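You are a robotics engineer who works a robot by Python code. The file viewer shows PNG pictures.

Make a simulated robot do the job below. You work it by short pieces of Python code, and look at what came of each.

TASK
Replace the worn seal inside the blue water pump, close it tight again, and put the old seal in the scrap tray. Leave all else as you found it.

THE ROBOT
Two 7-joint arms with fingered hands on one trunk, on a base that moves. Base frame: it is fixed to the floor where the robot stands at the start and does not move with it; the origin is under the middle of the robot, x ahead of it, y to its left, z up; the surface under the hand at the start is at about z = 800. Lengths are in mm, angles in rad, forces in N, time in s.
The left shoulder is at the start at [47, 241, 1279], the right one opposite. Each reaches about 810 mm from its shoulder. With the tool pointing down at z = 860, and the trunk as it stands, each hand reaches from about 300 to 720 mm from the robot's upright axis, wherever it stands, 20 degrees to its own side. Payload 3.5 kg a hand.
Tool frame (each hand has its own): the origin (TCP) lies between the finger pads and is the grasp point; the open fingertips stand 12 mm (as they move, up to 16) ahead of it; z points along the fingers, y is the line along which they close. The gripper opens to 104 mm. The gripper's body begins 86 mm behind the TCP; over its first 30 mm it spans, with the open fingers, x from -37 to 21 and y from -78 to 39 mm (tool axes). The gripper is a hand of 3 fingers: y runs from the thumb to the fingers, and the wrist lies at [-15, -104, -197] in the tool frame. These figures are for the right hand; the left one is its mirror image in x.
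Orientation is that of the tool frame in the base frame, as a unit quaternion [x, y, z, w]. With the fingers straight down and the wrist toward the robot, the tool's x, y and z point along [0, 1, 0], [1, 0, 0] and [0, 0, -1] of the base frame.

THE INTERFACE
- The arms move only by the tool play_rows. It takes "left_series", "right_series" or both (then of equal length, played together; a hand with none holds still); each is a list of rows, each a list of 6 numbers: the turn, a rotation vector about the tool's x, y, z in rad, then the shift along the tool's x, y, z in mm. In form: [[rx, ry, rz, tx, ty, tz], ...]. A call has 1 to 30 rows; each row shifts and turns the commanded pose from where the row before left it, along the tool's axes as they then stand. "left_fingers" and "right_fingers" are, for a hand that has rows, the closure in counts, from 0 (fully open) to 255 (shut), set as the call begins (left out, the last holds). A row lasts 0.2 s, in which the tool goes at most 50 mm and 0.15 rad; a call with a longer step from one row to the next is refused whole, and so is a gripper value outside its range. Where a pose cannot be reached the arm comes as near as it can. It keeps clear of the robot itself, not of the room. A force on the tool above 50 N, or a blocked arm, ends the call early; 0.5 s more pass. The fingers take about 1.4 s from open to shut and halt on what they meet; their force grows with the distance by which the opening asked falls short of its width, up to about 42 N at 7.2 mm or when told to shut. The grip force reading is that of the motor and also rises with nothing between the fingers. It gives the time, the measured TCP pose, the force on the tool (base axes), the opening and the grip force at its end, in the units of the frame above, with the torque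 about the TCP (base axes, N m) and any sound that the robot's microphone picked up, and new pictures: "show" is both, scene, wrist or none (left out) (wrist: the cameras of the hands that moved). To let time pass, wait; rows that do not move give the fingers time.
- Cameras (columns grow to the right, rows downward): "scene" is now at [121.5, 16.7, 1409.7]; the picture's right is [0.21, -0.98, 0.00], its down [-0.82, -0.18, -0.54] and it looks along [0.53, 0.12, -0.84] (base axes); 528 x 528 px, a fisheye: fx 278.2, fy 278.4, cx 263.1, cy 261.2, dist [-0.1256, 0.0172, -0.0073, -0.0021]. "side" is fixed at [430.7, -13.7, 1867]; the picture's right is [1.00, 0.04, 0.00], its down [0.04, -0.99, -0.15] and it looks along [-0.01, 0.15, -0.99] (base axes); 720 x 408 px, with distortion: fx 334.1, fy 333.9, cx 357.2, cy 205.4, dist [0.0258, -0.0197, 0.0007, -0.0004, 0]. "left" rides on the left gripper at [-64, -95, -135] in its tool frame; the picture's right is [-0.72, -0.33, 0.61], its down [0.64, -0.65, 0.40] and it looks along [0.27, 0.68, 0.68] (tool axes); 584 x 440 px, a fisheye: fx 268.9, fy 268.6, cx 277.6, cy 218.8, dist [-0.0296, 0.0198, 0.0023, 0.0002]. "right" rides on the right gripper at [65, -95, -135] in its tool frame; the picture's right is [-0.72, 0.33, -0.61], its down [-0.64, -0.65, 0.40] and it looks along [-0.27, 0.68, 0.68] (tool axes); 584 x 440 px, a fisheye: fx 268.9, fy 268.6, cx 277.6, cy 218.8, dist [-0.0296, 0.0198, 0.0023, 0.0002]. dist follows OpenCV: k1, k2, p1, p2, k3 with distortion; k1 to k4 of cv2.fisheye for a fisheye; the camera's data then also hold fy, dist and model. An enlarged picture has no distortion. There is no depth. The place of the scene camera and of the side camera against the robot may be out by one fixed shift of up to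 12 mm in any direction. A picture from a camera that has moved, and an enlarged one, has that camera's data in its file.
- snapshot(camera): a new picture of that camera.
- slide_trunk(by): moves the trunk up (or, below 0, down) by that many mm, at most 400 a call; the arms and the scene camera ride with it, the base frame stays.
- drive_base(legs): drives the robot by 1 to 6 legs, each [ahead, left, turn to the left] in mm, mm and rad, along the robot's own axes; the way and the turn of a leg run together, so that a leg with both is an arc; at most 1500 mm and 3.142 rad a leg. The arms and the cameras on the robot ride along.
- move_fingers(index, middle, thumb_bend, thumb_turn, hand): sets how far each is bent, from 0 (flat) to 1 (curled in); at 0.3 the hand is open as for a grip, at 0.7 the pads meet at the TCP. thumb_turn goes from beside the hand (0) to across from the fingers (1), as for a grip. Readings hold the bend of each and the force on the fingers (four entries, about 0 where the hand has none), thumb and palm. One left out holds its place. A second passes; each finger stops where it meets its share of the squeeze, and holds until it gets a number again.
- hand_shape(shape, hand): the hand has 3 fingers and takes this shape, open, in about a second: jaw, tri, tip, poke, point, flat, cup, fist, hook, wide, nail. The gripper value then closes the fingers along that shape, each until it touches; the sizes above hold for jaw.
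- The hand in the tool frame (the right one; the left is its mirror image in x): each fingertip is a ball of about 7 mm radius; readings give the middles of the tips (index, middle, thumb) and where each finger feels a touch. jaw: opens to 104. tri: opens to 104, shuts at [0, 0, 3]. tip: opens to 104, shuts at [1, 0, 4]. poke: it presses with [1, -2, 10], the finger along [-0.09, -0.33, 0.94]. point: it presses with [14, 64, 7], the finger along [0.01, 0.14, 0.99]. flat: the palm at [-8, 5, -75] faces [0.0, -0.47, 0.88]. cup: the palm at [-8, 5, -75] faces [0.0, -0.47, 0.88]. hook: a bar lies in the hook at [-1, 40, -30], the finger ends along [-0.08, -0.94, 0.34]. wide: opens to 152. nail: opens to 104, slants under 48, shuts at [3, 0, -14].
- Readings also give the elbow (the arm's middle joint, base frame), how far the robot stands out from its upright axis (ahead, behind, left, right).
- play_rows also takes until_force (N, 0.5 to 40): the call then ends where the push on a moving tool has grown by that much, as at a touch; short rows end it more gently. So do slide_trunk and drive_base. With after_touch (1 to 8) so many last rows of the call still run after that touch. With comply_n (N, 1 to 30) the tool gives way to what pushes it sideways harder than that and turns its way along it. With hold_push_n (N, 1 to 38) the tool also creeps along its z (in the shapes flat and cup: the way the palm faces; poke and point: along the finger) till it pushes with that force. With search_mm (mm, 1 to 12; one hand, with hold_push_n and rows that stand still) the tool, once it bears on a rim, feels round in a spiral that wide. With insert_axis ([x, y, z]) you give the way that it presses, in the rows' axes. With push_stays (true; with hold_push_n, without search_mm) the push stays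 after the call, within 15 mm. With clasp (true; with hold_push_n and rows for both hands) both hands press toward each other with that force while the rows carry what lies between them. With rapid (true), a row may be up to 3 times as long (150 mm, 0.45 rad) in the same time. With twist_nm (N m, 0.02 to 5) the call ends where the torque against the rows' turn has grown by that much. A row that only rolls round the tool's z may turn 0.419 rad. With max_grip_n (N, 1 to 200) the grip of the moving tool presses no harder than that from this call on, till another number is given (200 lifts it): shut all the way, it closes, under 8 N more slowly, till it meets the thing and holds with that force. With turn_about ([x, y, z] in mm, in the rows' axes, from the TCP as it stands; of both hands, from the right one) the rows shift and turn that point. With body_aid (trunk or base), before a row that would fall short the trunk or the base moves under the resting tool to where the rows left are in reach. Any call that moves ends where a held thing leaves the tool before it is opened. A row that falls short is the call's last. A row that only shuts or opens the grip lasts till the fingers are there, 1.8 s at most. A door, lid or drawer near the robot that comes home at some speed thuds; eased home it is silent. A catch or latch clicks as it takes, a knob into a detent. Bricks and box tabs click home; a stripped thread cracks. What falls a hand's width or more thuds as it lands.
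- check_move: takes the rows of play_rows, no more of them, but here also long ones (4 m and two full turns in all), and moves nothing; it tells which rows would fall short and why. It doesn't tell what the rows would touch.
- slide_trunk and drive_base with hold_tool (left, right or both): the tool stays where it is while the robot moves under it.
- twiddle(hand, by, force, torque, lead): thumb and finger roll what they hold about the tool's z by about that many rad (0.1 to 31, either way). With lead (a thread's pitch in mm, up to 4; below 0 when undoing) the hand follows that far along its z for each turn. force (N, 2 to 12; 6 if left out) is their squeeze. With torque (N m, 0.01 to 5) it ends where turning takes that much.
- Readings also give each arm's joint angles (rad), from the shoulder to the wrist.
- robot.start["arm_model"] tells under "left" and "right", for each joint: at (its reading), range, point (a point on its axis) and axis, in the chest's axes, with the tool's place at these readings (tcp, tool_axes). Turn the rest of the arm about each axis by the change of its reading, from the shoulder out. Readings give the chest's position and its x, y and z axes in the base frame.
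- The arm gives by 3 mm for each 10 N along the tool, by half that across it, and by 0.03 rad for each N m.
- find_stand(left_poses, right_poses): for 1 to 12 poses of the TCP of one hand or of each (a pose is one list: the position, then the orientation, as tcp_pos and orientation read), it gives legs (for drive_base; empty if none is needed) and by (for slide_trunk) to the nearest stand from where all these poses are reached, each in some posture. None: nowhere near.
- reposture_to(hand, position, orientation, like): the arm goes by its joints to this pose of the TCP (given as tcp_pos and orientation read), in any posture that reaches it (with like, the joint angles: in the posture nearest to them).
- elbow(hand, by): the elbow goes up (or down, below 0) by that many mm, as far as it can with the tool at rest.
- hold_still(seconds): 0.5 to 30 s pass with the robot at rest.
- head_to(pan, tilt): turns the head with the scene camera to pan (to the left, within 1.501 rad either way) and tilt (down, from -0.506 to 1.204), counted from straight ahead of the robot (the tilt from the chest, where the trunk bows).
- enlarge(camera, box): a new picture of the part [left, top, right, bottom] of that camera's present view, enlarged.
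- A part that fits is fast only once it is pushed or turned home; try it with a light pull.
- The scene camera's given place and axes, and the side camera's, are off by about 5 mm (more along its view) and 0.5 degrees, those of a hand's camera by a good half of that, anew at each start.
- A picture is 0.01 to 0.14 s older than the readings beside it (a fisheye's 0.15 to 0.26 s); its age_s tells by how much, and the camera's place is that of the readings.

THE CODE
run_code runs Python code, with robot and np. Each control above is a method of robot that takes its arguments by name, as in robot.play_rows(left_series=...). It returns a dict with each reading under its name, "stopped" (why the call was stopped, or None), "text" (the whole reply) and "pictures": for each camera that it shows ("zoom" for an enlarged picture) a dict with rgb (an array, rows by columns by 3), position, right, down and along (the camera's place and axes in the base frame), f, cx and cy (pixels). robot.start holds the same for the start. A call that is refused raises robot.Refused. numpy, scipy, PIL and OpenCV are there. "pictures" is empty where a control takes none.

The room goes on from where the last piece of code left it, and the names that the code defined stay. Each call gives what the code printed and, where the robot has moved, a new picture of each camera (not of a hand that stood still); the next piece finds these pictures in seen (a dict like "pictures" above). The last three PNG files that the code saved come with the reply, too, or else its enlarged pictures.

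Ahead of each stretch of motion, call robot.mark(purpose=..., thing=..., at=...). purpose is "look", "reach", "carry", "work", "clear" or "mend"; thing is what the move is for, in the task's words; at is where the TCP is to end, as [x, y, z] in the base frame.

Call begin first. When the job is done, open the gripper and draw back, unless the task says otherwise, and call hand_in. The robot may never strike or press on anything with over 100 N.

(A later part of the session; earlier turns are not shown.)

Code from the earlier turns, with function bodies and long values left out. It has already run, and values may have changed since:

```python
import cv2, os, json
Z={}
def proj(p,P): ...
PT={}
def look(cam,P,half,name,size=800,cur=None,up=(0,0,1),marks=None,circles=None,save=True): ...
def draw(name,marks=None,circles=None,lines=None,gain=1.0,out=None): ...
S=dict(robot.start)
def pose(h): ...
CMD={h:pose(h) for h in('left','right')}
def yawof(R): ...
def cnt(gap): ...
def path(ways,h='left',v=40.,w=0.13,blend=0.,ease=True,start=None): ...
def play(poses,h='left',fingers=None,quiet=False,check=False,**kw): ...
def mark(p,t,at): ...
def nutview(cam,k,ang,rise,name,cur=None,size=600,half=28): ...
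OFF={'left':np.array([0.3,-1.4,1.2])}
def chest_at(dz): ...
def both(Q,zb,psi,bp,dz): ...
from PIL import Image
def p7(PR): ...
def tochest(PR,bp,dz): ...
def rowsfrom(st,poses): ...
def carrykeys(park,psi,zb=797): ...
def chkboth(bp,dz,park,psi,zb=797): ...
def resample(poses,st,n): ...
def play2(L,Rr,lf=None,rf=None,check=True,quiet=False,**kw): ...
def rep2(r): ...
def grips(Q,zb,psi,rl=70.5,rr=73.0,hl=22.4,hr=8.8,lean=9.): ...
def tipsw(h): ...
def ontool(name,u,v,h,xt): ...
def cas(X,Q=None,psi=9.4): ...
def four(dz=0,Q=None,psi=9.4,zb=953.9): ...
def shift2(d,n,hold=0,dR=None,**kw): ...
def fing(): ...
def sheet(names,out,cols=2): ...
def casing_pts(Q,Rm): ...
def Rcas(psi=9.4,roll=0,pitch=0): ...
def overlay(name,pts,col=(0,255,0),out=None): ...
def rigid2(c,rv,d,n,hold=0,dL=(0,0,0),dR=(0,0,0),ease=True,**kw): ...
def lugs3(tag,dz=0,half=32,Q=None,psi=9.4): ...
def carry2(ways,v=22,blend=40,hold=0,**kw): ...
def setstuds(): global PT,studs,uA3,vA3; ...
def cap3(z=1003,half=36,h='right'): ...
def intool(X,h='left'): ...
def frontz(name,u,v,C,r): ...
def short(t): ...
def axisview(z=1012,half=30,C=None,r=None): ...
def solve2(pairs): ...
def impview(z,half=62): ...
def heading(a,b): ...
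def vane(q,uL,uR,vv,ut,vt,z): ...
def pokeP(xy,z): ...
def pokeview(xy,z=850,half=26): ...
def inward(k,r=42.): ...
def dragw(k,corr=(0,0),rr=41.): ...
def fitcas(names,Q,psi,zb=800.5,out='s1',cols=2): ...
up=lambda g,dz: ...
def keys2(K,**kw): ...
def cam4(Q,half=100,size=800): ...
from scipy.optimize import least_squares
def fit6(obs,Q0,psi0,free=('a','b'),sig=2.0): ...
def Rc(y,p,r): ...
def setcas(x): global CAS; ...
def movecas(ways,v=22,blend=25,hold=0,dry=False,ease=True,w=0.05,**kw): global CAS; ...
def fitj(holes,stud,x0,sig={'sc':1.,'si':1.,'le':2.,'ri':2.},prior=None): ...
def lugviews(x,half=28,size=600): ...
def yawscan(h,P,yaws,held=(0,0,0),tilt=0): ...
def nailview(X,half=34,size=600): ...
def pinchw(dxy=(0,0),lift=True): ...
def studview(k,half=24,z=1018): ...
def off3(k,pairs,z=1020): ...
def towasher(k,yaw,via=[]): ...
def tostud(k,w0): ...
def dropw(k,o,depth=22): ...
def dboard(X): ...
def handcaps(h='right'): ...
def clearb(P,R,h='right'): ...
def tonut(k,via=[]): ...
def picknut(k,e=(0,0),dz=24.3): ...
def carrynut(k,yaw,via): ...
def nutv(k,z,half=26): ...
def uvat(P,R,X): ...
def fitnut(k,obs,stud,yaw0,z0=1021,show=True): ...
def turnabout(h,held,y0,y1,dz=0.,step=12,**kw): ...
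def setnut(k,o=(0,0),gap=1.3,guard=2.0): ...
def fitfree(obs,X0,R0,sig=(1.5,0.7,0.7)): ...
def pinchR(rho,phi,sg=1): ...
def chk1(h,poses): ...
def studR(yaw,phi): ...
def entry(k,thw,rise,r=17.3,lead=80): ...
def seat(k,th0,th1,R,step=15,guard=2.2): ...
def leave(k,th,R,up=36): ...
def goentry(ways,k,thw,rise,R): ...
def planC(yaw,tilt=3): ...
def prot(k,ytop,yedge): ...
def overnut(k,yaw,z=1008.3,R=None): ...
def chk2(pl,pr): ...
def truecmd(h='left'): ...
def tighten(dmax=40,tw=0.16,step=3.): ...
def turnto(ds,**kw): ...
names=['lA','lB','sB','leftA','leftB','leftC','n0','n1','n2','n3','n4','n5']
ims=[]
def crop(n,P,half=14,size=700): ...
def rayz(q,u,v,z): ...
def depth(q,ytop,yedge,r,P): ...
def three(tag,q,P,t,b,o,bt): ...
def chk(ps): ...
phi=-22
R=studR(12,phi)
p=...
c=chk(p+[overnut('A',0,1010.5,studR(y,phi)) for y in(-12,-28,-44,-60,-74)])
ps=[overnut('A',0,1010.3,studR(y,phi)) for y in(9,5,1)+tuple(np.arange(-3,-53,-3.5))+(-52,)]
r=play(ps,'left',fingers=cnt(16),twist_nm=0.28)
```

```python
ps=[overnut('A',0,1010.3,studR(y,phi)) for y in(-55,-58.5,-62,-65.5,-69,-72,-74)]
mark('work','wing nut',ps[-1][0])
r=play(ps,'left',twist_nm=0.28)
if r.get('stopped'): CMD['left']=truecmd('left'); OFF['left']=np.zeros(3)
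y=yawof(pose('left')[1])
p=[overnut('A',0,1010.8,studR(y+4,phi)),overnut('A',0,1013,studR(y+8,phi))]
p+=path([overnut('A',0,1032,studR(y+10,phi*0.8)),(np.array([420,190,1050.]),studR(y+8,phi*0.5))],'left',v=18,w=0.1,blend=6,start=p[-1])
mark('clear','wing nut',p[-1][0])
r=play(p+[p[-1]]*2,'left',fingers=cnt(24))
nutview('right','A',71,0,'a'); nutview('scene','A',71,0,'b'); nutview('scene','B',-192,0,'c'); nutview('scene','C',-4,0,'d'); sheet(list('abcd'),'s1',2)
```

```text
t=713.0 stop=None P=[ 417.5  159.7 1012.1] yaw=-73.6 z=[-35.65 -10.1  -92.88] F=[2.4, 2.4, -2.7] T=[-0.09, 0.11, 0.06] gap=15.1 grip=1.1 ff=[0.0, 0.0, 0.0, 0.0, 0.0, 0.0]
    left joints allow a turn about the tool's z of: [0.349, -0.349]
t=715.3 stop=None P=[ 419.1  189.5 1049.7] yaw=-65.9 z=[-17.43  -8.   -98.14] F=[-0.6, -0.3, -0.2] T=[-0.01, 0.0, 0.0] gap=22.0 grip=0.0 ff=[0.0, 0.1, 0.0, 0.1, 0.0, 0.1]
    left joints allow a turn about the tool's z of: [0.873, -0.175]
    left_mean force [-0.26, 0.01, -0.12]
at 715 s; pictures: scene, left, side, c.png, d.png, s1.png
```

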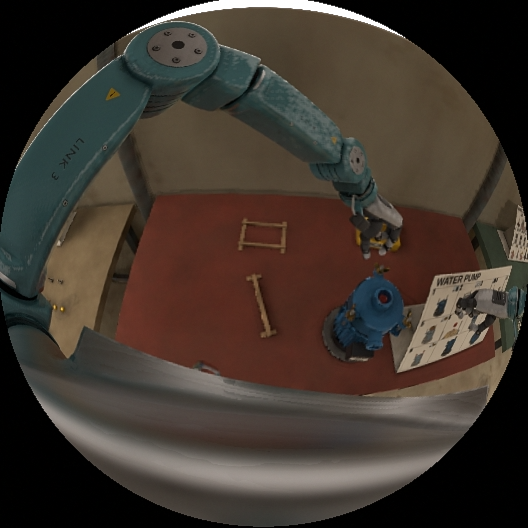

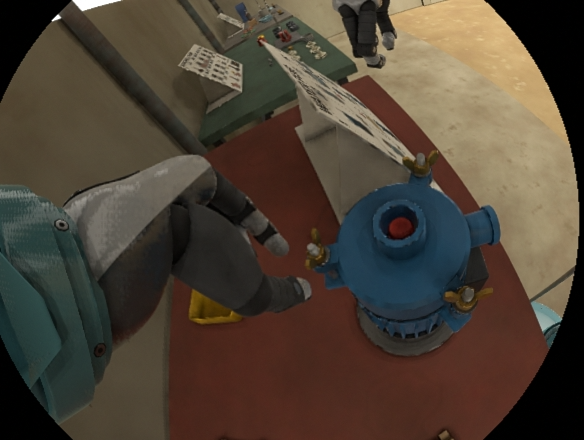

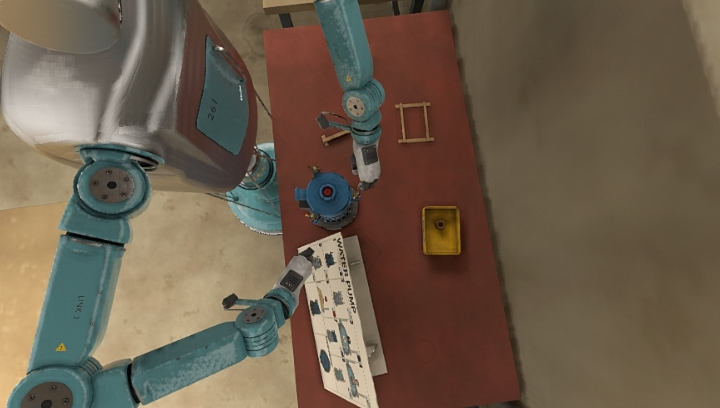

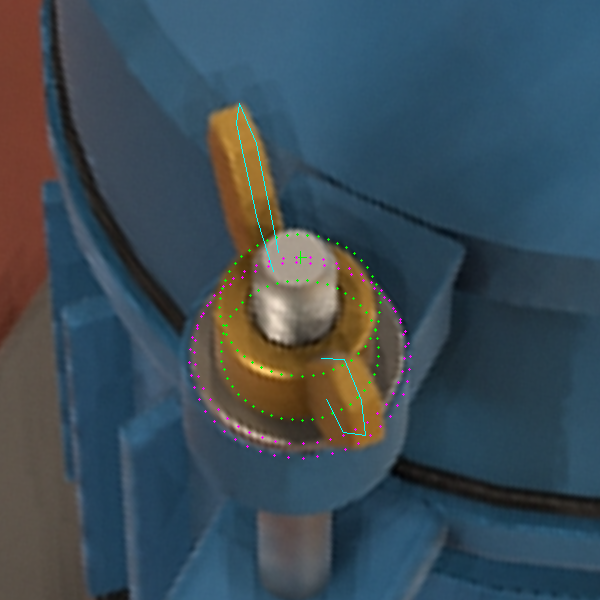

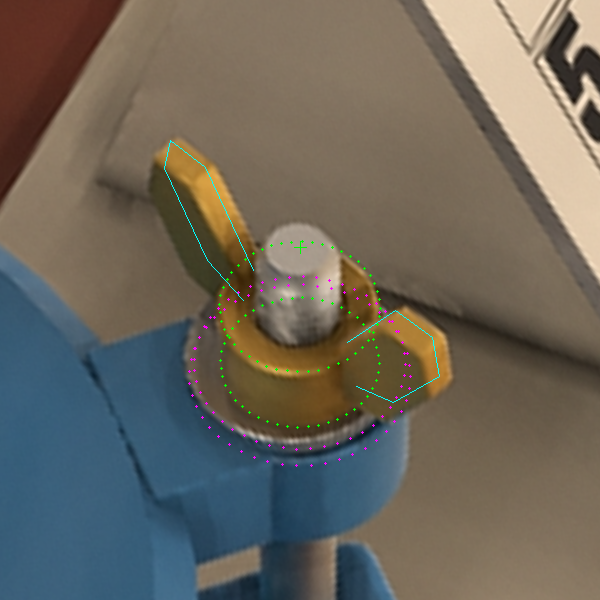

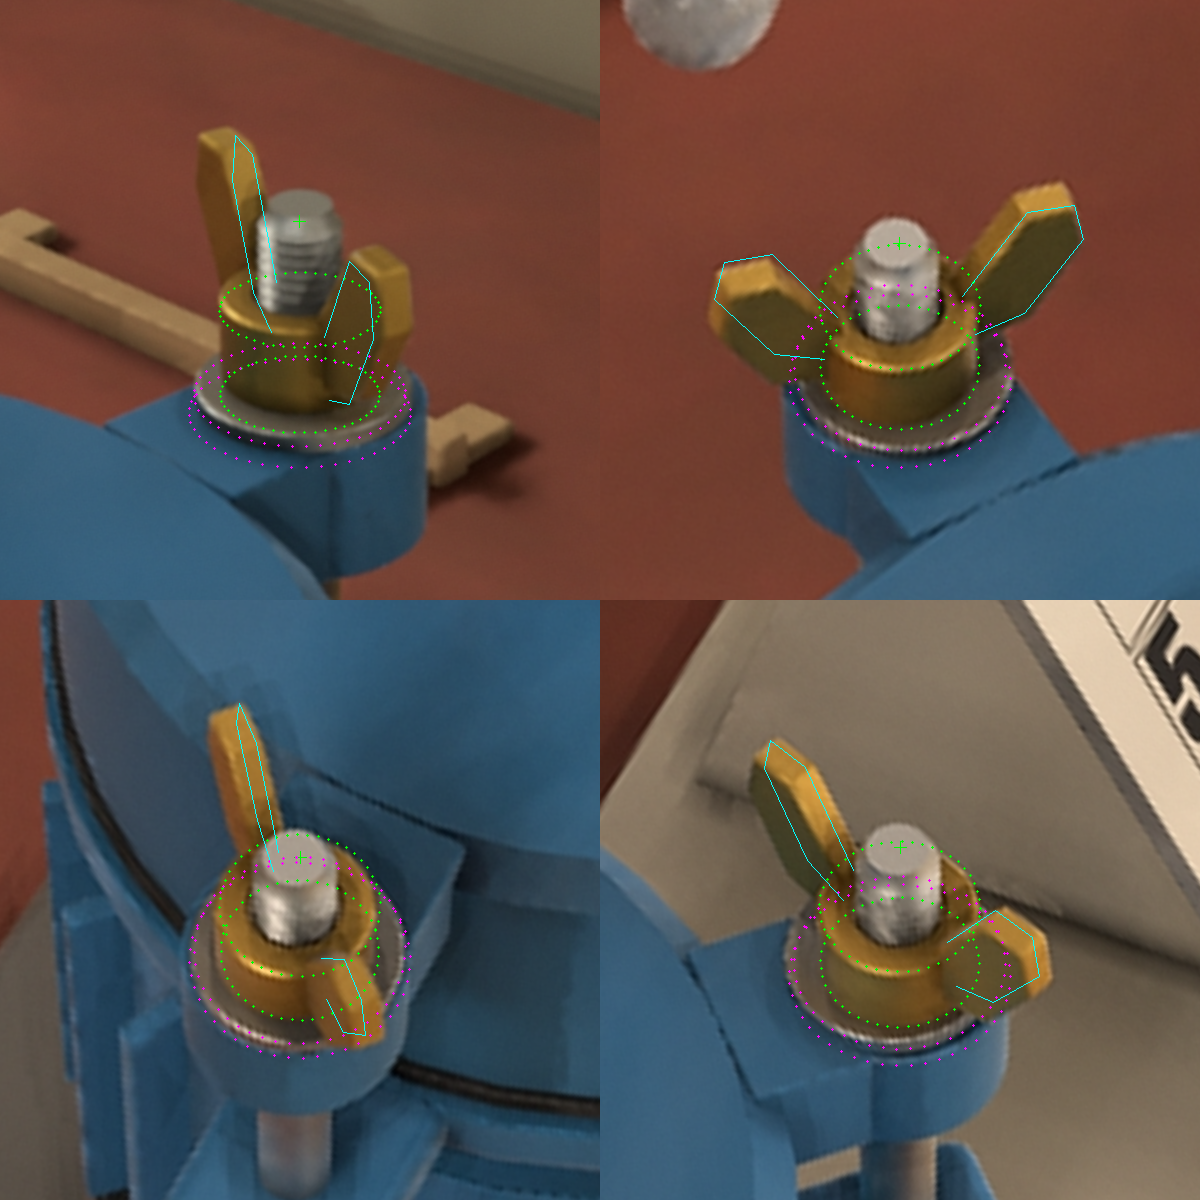

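```python
print(S.get('heard'))
V={}
for n in('lA','lB','sA','sB','sC','l1','l2','l_p0','s_p0','r_p0','r1','r2','s2','sP','lP'): 
    q=Z[n]; print(n,q['cam'],q['position'],q['along'],q['rgb'].shape[0],round(q['f']),'src f',round(q['zc']['f']))
for cam in('left','right','scene'):
    for k in 'ABC':
        look(cam,[*PT[k][:2],1011],24,'N'+cam[0]+k,size=600,save=False)
ims=[]
names=['lA','lB','sA','sB','sC','l1','l2','l_p0','s_p0','r_p0','r1','r2']
for n in names:
    im=cv2.resize(Z[n]['rgb'],(450,450)).copy(); cv2.putText(im,n,(5,25),0,0.9,(0,255,0),2); ims.append(im)
Image.fromarray(np.vstack([np.hstack(ims[i:i+4]) for i in(0,4,8)])).save('s3.png')
Image.fromarray(np.vstack([np.hstack([Z['N'+c+k]['rgb'] for k in 'ABC']) for c in 'lrs'])).save('s4.png')
```

```text
snap
lA left [ 248.12  385.35 1309.03] [ 0.4  -0.52 -0.75] 800 5381 src f 1345
lB left [ 248.12  385.35 1309.03] [ 0.13 -0.48 -0.87] 800 4648 src f 253
sA scene [ 119.49   28.91 1405.03] [ 0.57  0.28 -0.78] 800 6859 src f 1970
sB scene [ 119.49   28.91 1405.03] [ 0.36  0.4  -0.84] 800 6324 src f 1970
sC scene [ 119.49   28.91 1405.03] [ 0.43  0.15 -0.89] 800 5972 src f 1970
Traceback (most recent call last):
  File "code273", line 4, in <module>
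    q=Z[n]; print(n,q['cam'],q['position'],q['along'],q['rgb'].shape[0],round(q['f']),'src f',round(q['zc']['f']))
                    ~^^^^^^^
KeyError: 'cam'
at 715 s; pictures: none, as the robot has not moved
```

```python
for cam in('left','right','scene'):
    for k in 'ABC':
        look(cam,[*PT[k][:2],1011],24,'N'+cam[0]+k,size=600,save=False)
ims=[]
names=['lA','lB','sA','sB','sC','l1','l2','l_p0','s_p0','r_p0','r1','r2']
for n in names:
    im=cv2.resize(np.asarray(Z[n]['rgb']).astype(np.uint8),(450,450)).copy(); cv2.putText(im,n,(5,25),0,0.9,(0,255,0),2); ims.append(im); print(n,list(Z[n]),round(Z[n]['f']))
Image.fromarray(np.vstack([np.hstack(ims[i:i+4]) for i in(0,4,8)])).save('s3.png')
Image.fromarray(np.vstack([np.hstack([Z['N'+c+k]['rgb'] for k in 'ABC']) for c in 'lrs'])).save('s4.png')
```

```text
lA ['rgb', 'position', 'right', 'down', 'along', 'f', 'cx', 'cy', 'cam', 'z0', 'zc'] 5381
lB ['rgb', 'position', 'right', 'down', 'along', 'f', 'cx', 'cy', 'cam', 'z0', 'zc'] 4648
sA ['rgb', 'position', 'right', 'down', 'along', 'f', 'cx', 'cy', 'cam', 'z0', 'zc'] 6859
sB ['rgb', 'position', 'right', 'down', 'along', 'f', 'cx', 'cy', 'cam', 'z0', 'zc'] 6324
sC ['rgb', 'position', 'right', 'down', 'along', 'f', 'cx', 'cy', 'cam', 'z0', 'zc'] 5972
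l1 ['rgb', 'position', 'right', 'down', 'along', 'f', 'cx', 'cy', 'Rc'] 1422
l2 ['rgb', 'position', 'right', 'down', 'along', 'f', 'cx', 'cy', 'Rc'] 2676
l_p0 ['position', 'right', 'down', 'along', 'f', 'cx', 'cy', 'age_s', 'rgb'] 136
s_p0 ['position', 'right', 'down', 'along', 'f', 'cx', 'cy', 'age_s', 'rgb'] 1240
r_p0 ['position', 'right', 'down', 'along', 'f', 'cx', 'cy', 'age_s', 'rgb'] 316
r1 ['rgb', 'position', 'right', 'down', 'along', 'f', 'cx', 'cy', 'Rc'] 1165
r2 ['rgb', 'position', 'right', 'down', 'along', 'f', 'cx', 'cy', 'Rc'] 1832
at 715 s; pictures: s3.png, s4.png
```

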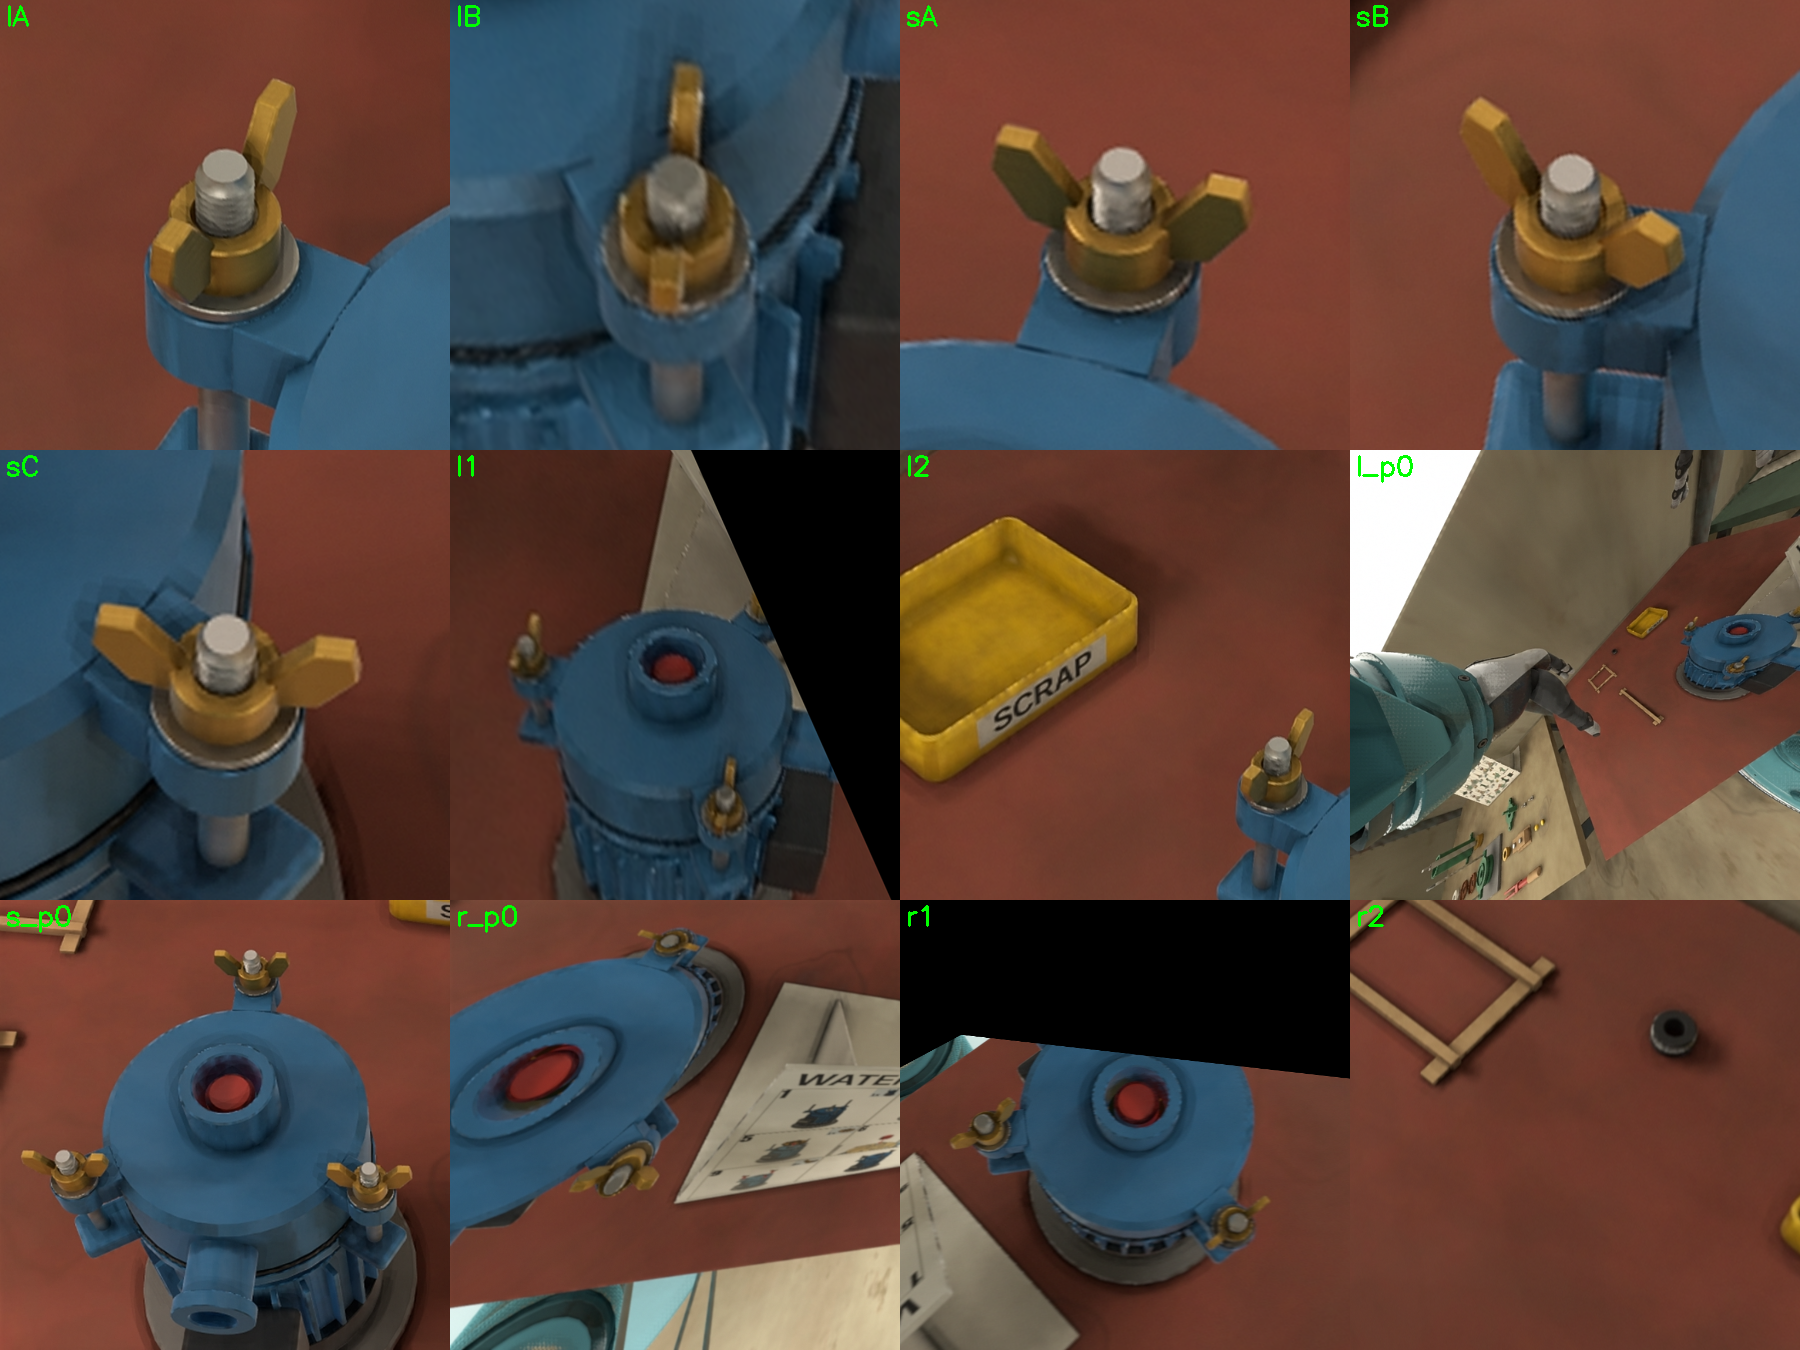

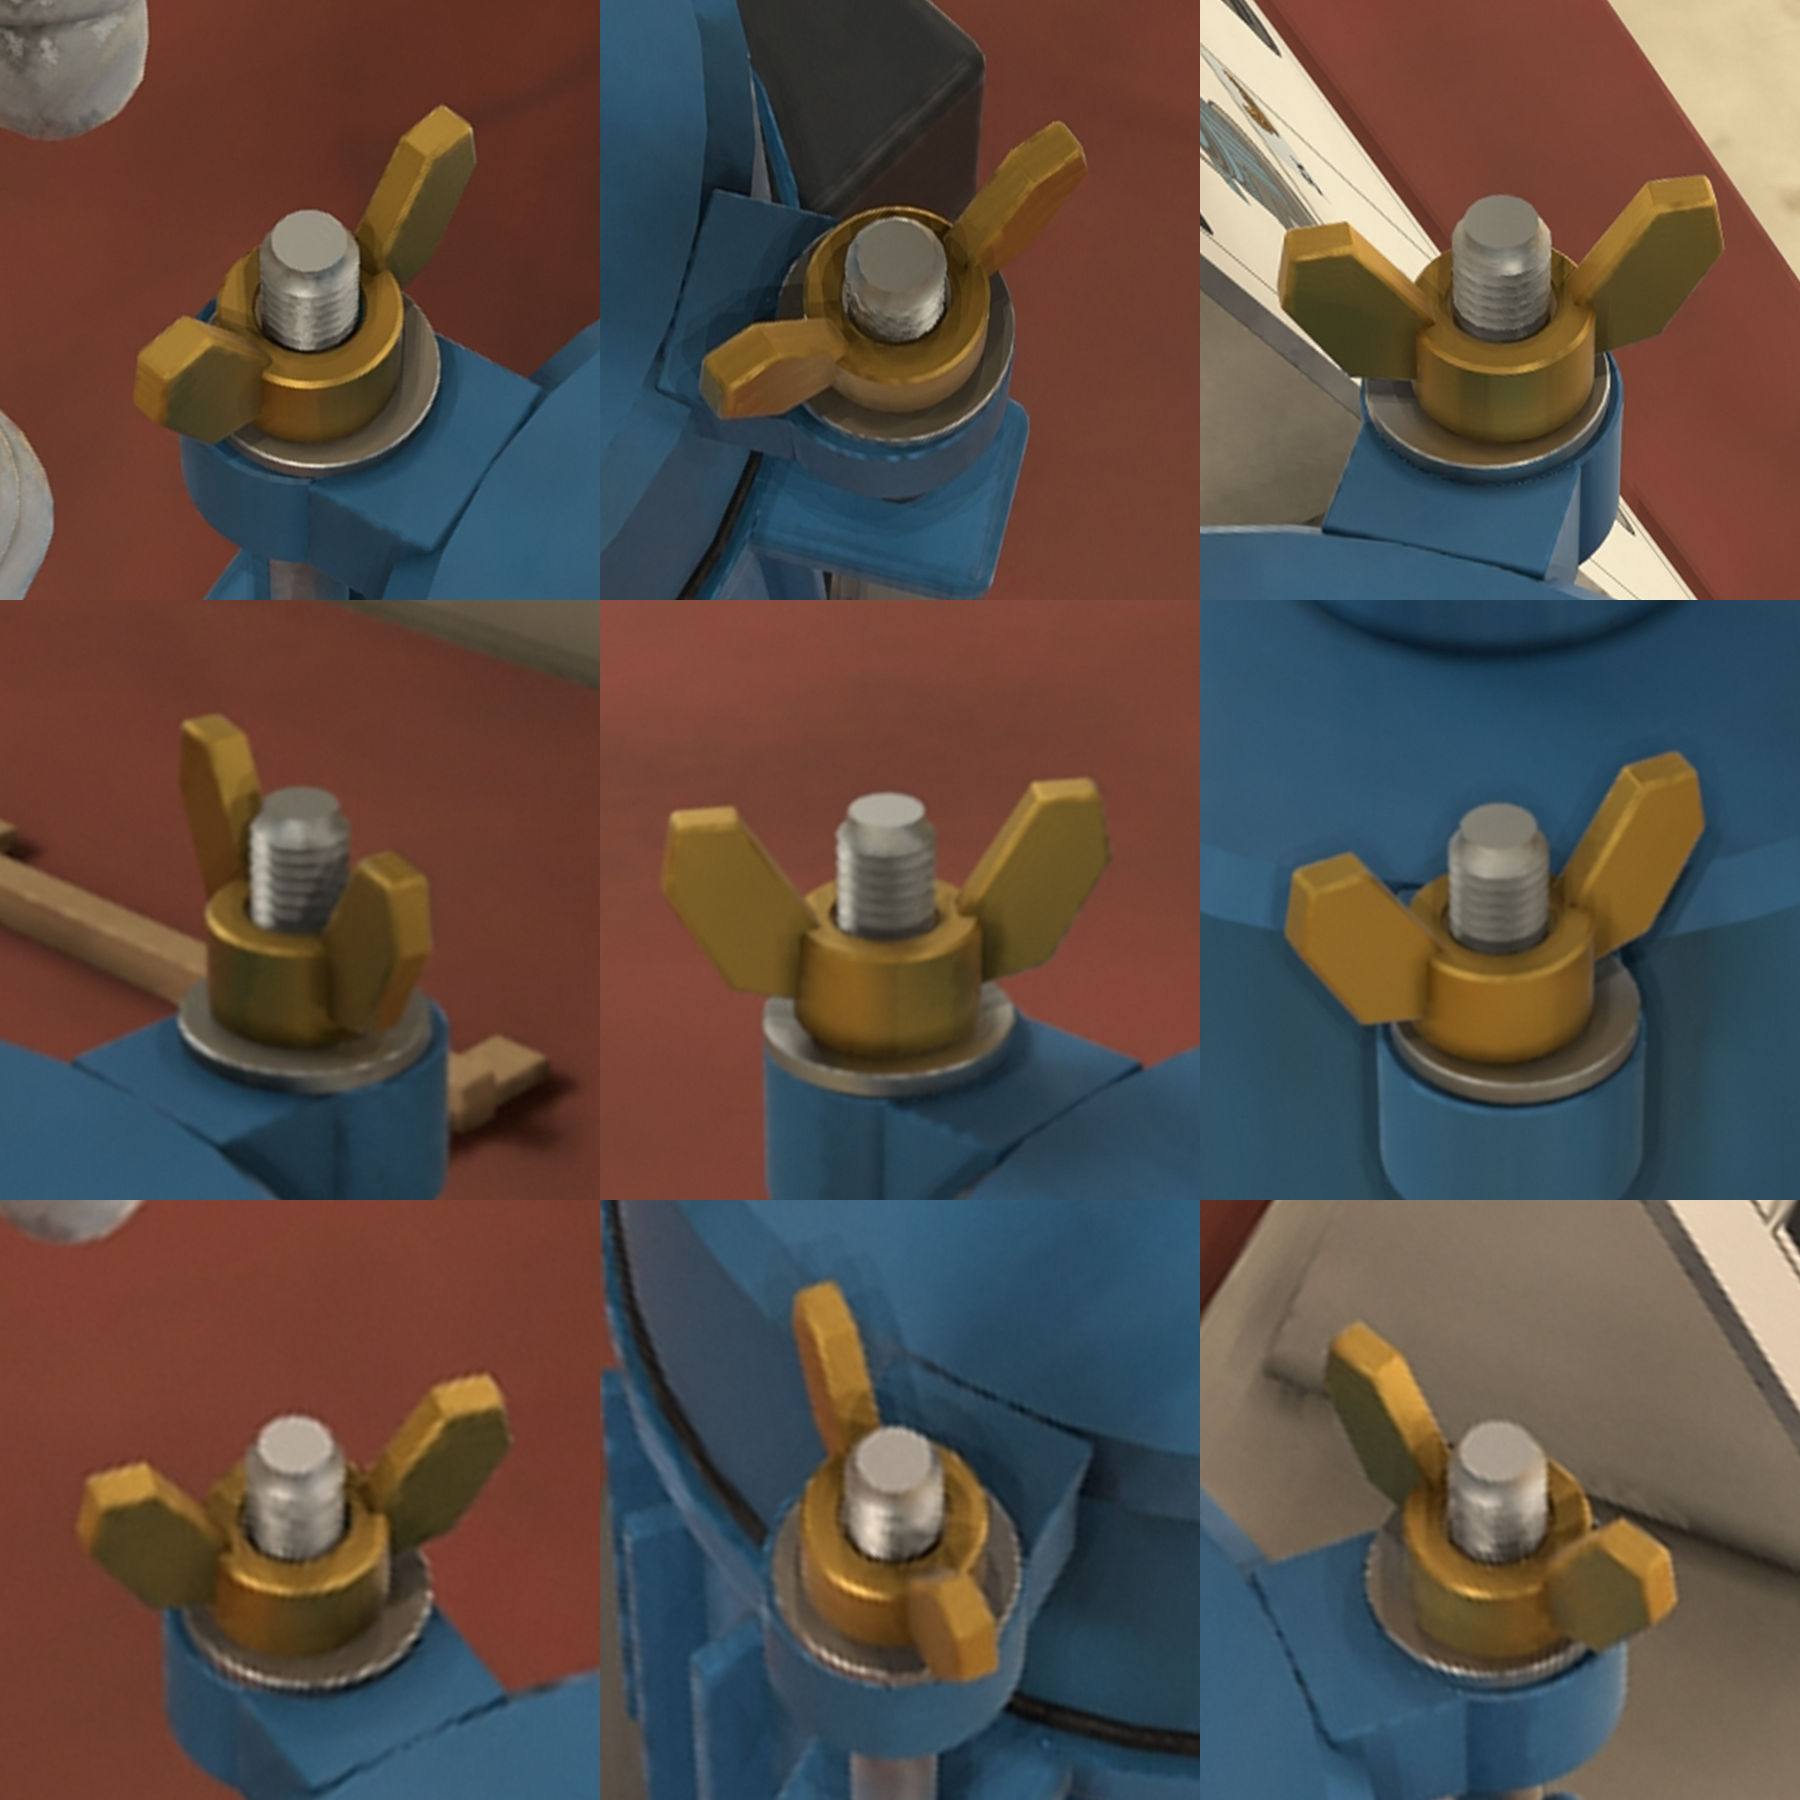

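```python
from scipy.ndimage import map_coordinates, gaussian_filter
from scipy.spatial import ConvexHull
init={'lA':(398,292,99),'sA':(393,292,99),'sB':(391,308,99),'sC':(402,324,99),
 'NlA':(309,241,77),'NlB':(296,255,-9),'NlC':(301,221,-2),'NrA':(300,206,77),'NrB':(287,210,-9),'NrC':(298,226,-2),'NsA':(295,244,77),'NsB':(293,259,-9),'NsC':(298,251,-2)}
VV={}
for n,(u,v,w_) in init.items():
    Q=rayz(Z[n],u,v,1017.8); q=crop(n,Q-[0,0,3],half=22,size=880); q['Q']=Q
    lab=cv2.cvtColor(q['rgb'],cv2.COLOR_RGB2LAB).astype(float); q['lab']=[gaussian_filter(lab[...,i],2.0) for i in range(3)]; VV[n]=q
G0=np.array([12.2,17.05,18.0,-5.8,12.8,-14.2,1.9,3.0])  # inner top r, outer top r, outer r,z, low r,z, half thickness, stud top radius
def wingpts(g,x,Q,sg):
    prof=np.array([[5.9,-9.8],[g[0],0],[g[1],0],[g[2],g[3]],[g[4],g[5]],[7.0,-15.4]])
    e=np.array([np.cos(np.radians(x[3])),np.sin(np.radians(x[3])),0])*sg; t=np.array([-e[1],e[0],0])
    return np.array([Q+e*r+t*s*g[6]+[0,0,z+x[2]] for s in(1,-1) for r,z in prof])
def model(q,g,x,sel=None):
    out=[];new=[]
    if sel is None:
        sel=[]
        for sg in(1,-1):
            W=wingpts(g,x,q['Q'],sg); uv=proj(q,W); hv=ConvexHull(uv).vertices
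            for a,b in zip(hv,np.roll(hv,-1)):
                L=np.linalg.norm(uv[a]-uv[b])
                for t in np.arange(8,L-7,6)/L:
                    X=W[a]+(W[b]-W[a])*t
                    if np.hypot(*(X-q['Q'])[:2])>11: sel.append((sg,a,b,t))
    U={sg:proj(q,wingpts(g,x,q['Q'],sg)) for sg in(1,-1)}
    p=np.array([U[sg][a]+(U[sg][b]-U[sg][a])*t for sg,a,b,t in sel]); d=np.array([U[sg][b]-U[sg][a] for sg,a,b,t in sel])
    th=np.linspace(0,2*np.pi,48,endpoint=False); c=proj(q,q['Q']+g[7]*np.stack([np.cos(th),np.sin(th),0*th],1))
    p=np.vstack([p,c])+x[:2]; d=np.vstack([d,np.roll(c,-1,0)-np.roll(c,1,0)]); nn=np.stack([d[:,1],-d[:,0]],1); nn/=np.linalg.norm(nn,axis=1)[:,None]
    return p,nn,sel
def edges(q,p,nn,rng):
    s=np.arange(-rng,rng+.1,0.5); xy=p[:,None]+s[None,:,None]*nn[:,None]
    vals=np.stack([map_coordinates(L,[xy[...,1],xy[...,0]],order=1) for L in q['lab']],-1)
    gr=np.linalg.norm(np.gradient(vals,axis=1),axis=2)*2; i=gr.argmax(1); gm=gr.max(1)
    return p+s[i][:,None]*nn,np.clip(gm/3,0,1)*((i>0)&(i<len(s)-1))
XS={n:np.array([0,0,0.3,init[n][2]],float) for n in VV}; g=G0.copy(); names=list(VV)
for it,rng in enumerate((14,12,9,7,6,6)):
    D={}
    for n,q in VV.items():
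        p,nn,sel=model(q,g,XS[n]); D[n]=(*edges(q,p,nn,rng),nn,sel)
    def res(n,g,x):
        e,w_,nn,sel=D[n]; return ((model(VV[n],g,x,sel)[0]-e)*nn).sum(1)*w_
    for n in names: XS[n]=least_squares(lambda x:res(n,g,x),XS[n],loss='cauchy',f_scale=1.5).x
    if it>=1: g=least_squares(lambda g_:np.concatenate([res(n,g_,XS[n]) for n in names]),g,loss='cauchy',f_scale=1.5).x
print(g)
ims=[]
for n in names:
    print(n,'wing top over stud top %.2f'%XS[n][2],'heading %.1f'%XS[n][3],'med res %.2f'%np.median(abs(res(n,g,XS[n]))))
    im=VV[n]['rgb'].copy()
    for u,v in model(VV[n],g,XS[n])[0]: cv2.circle(im,(int(round(u)),int(round(v))),2,(0,255,0),-1)
    ims.append(cv2.resize(im,(440,440),interpolation=cv2.INTER_AREA))
ims+=[ims[0]*0]*3
Image.fromarray(np.vstack([np.hstack(ims[i:i+4]) for i in(0,4,8,12)])).save('s3.png')
```

```text
[ 12.05  16.94  17.82  -5.61  12.64 -14.66   1.7    2.97]
lA wing top over stud top 0.30 heading 99.9 med res 0.77
sA wing top over stud top 0.87 heading 98.6 med res 0.59
sB wing top over stud top 0.58 heading 99.1 med res 0.79
sC wing top over stud top 0.48 heading 99.1 med res 0.85
NlA wing top over stud top 0.37 heading 78.0 med res 0.48
NlB wing top over stud top 0.50 heading -9.3 med res 0.53
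NlC wing top over stud top 0.53 heading -3.0 med res 0.52
NrA wing top over stud top 0.61 heading 78.2 med res 0.64
NrB wing top over stud top 0.16 heading -11.6 med res 0.92
NrC wing top over stud top 0.40 heading -3.9 med res 0.48
NsA wing top over stud top 0.50 heading 77.9 med res 0.63
NsB wing top over stud top 0.22 heading -9.6 med res 0.74
NsC wing top over stud top 0.46 heading -3.7 med res 0.63
at 715 s; pictures: s3.png
```

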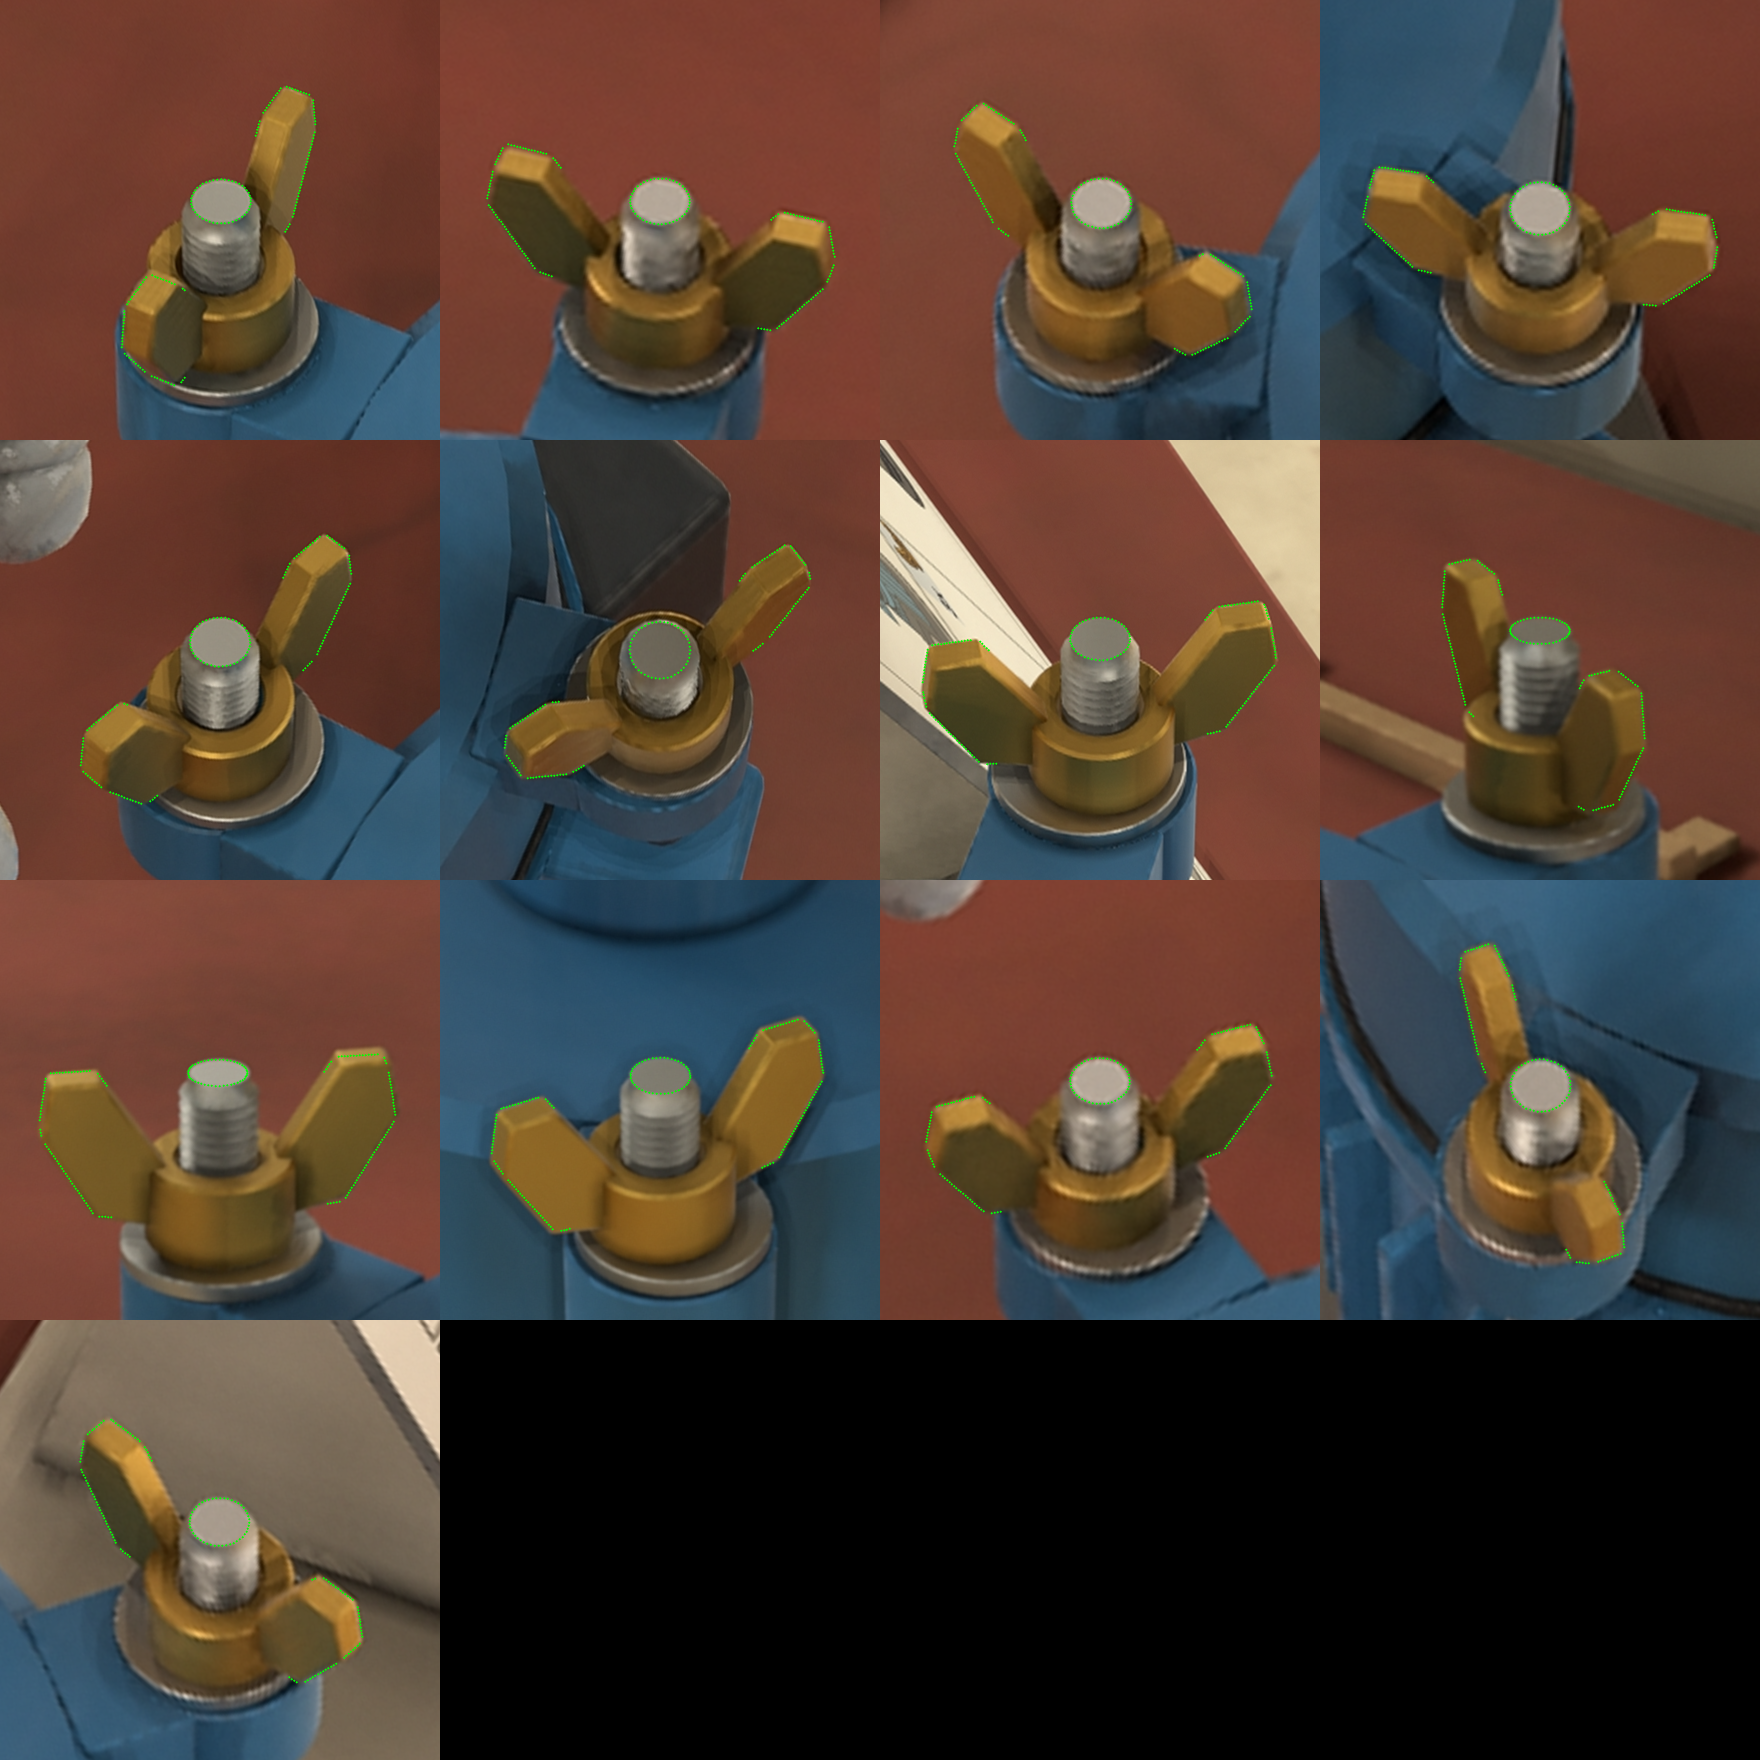

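```python
N0=np.array([293.6,373.5,808.8]); F0=np.array([469.8,406.4,808.8])
N1=np.array([295.6,370.8,808.8]); F1=N1+179.2*np.array([np.cos(np.radians(25)),np.sin(np.radians(25)),0])
look('scene',[380,400,808],120,'a',size=1000,marks=[N0,F0,N1,F1]); look('side',[380,400,808],120,'b',size=700,marks=[N0,F0,N1,F1])
print(Z['sbar']['position'],Z['lbar']['position']); draw('sbar',[N0,F0])
```

```text
[  92.87   22.98 1520.16] [302.69 467.7  977.38]
at 715 s; pictures: a.png, b.png, sbar.png
```

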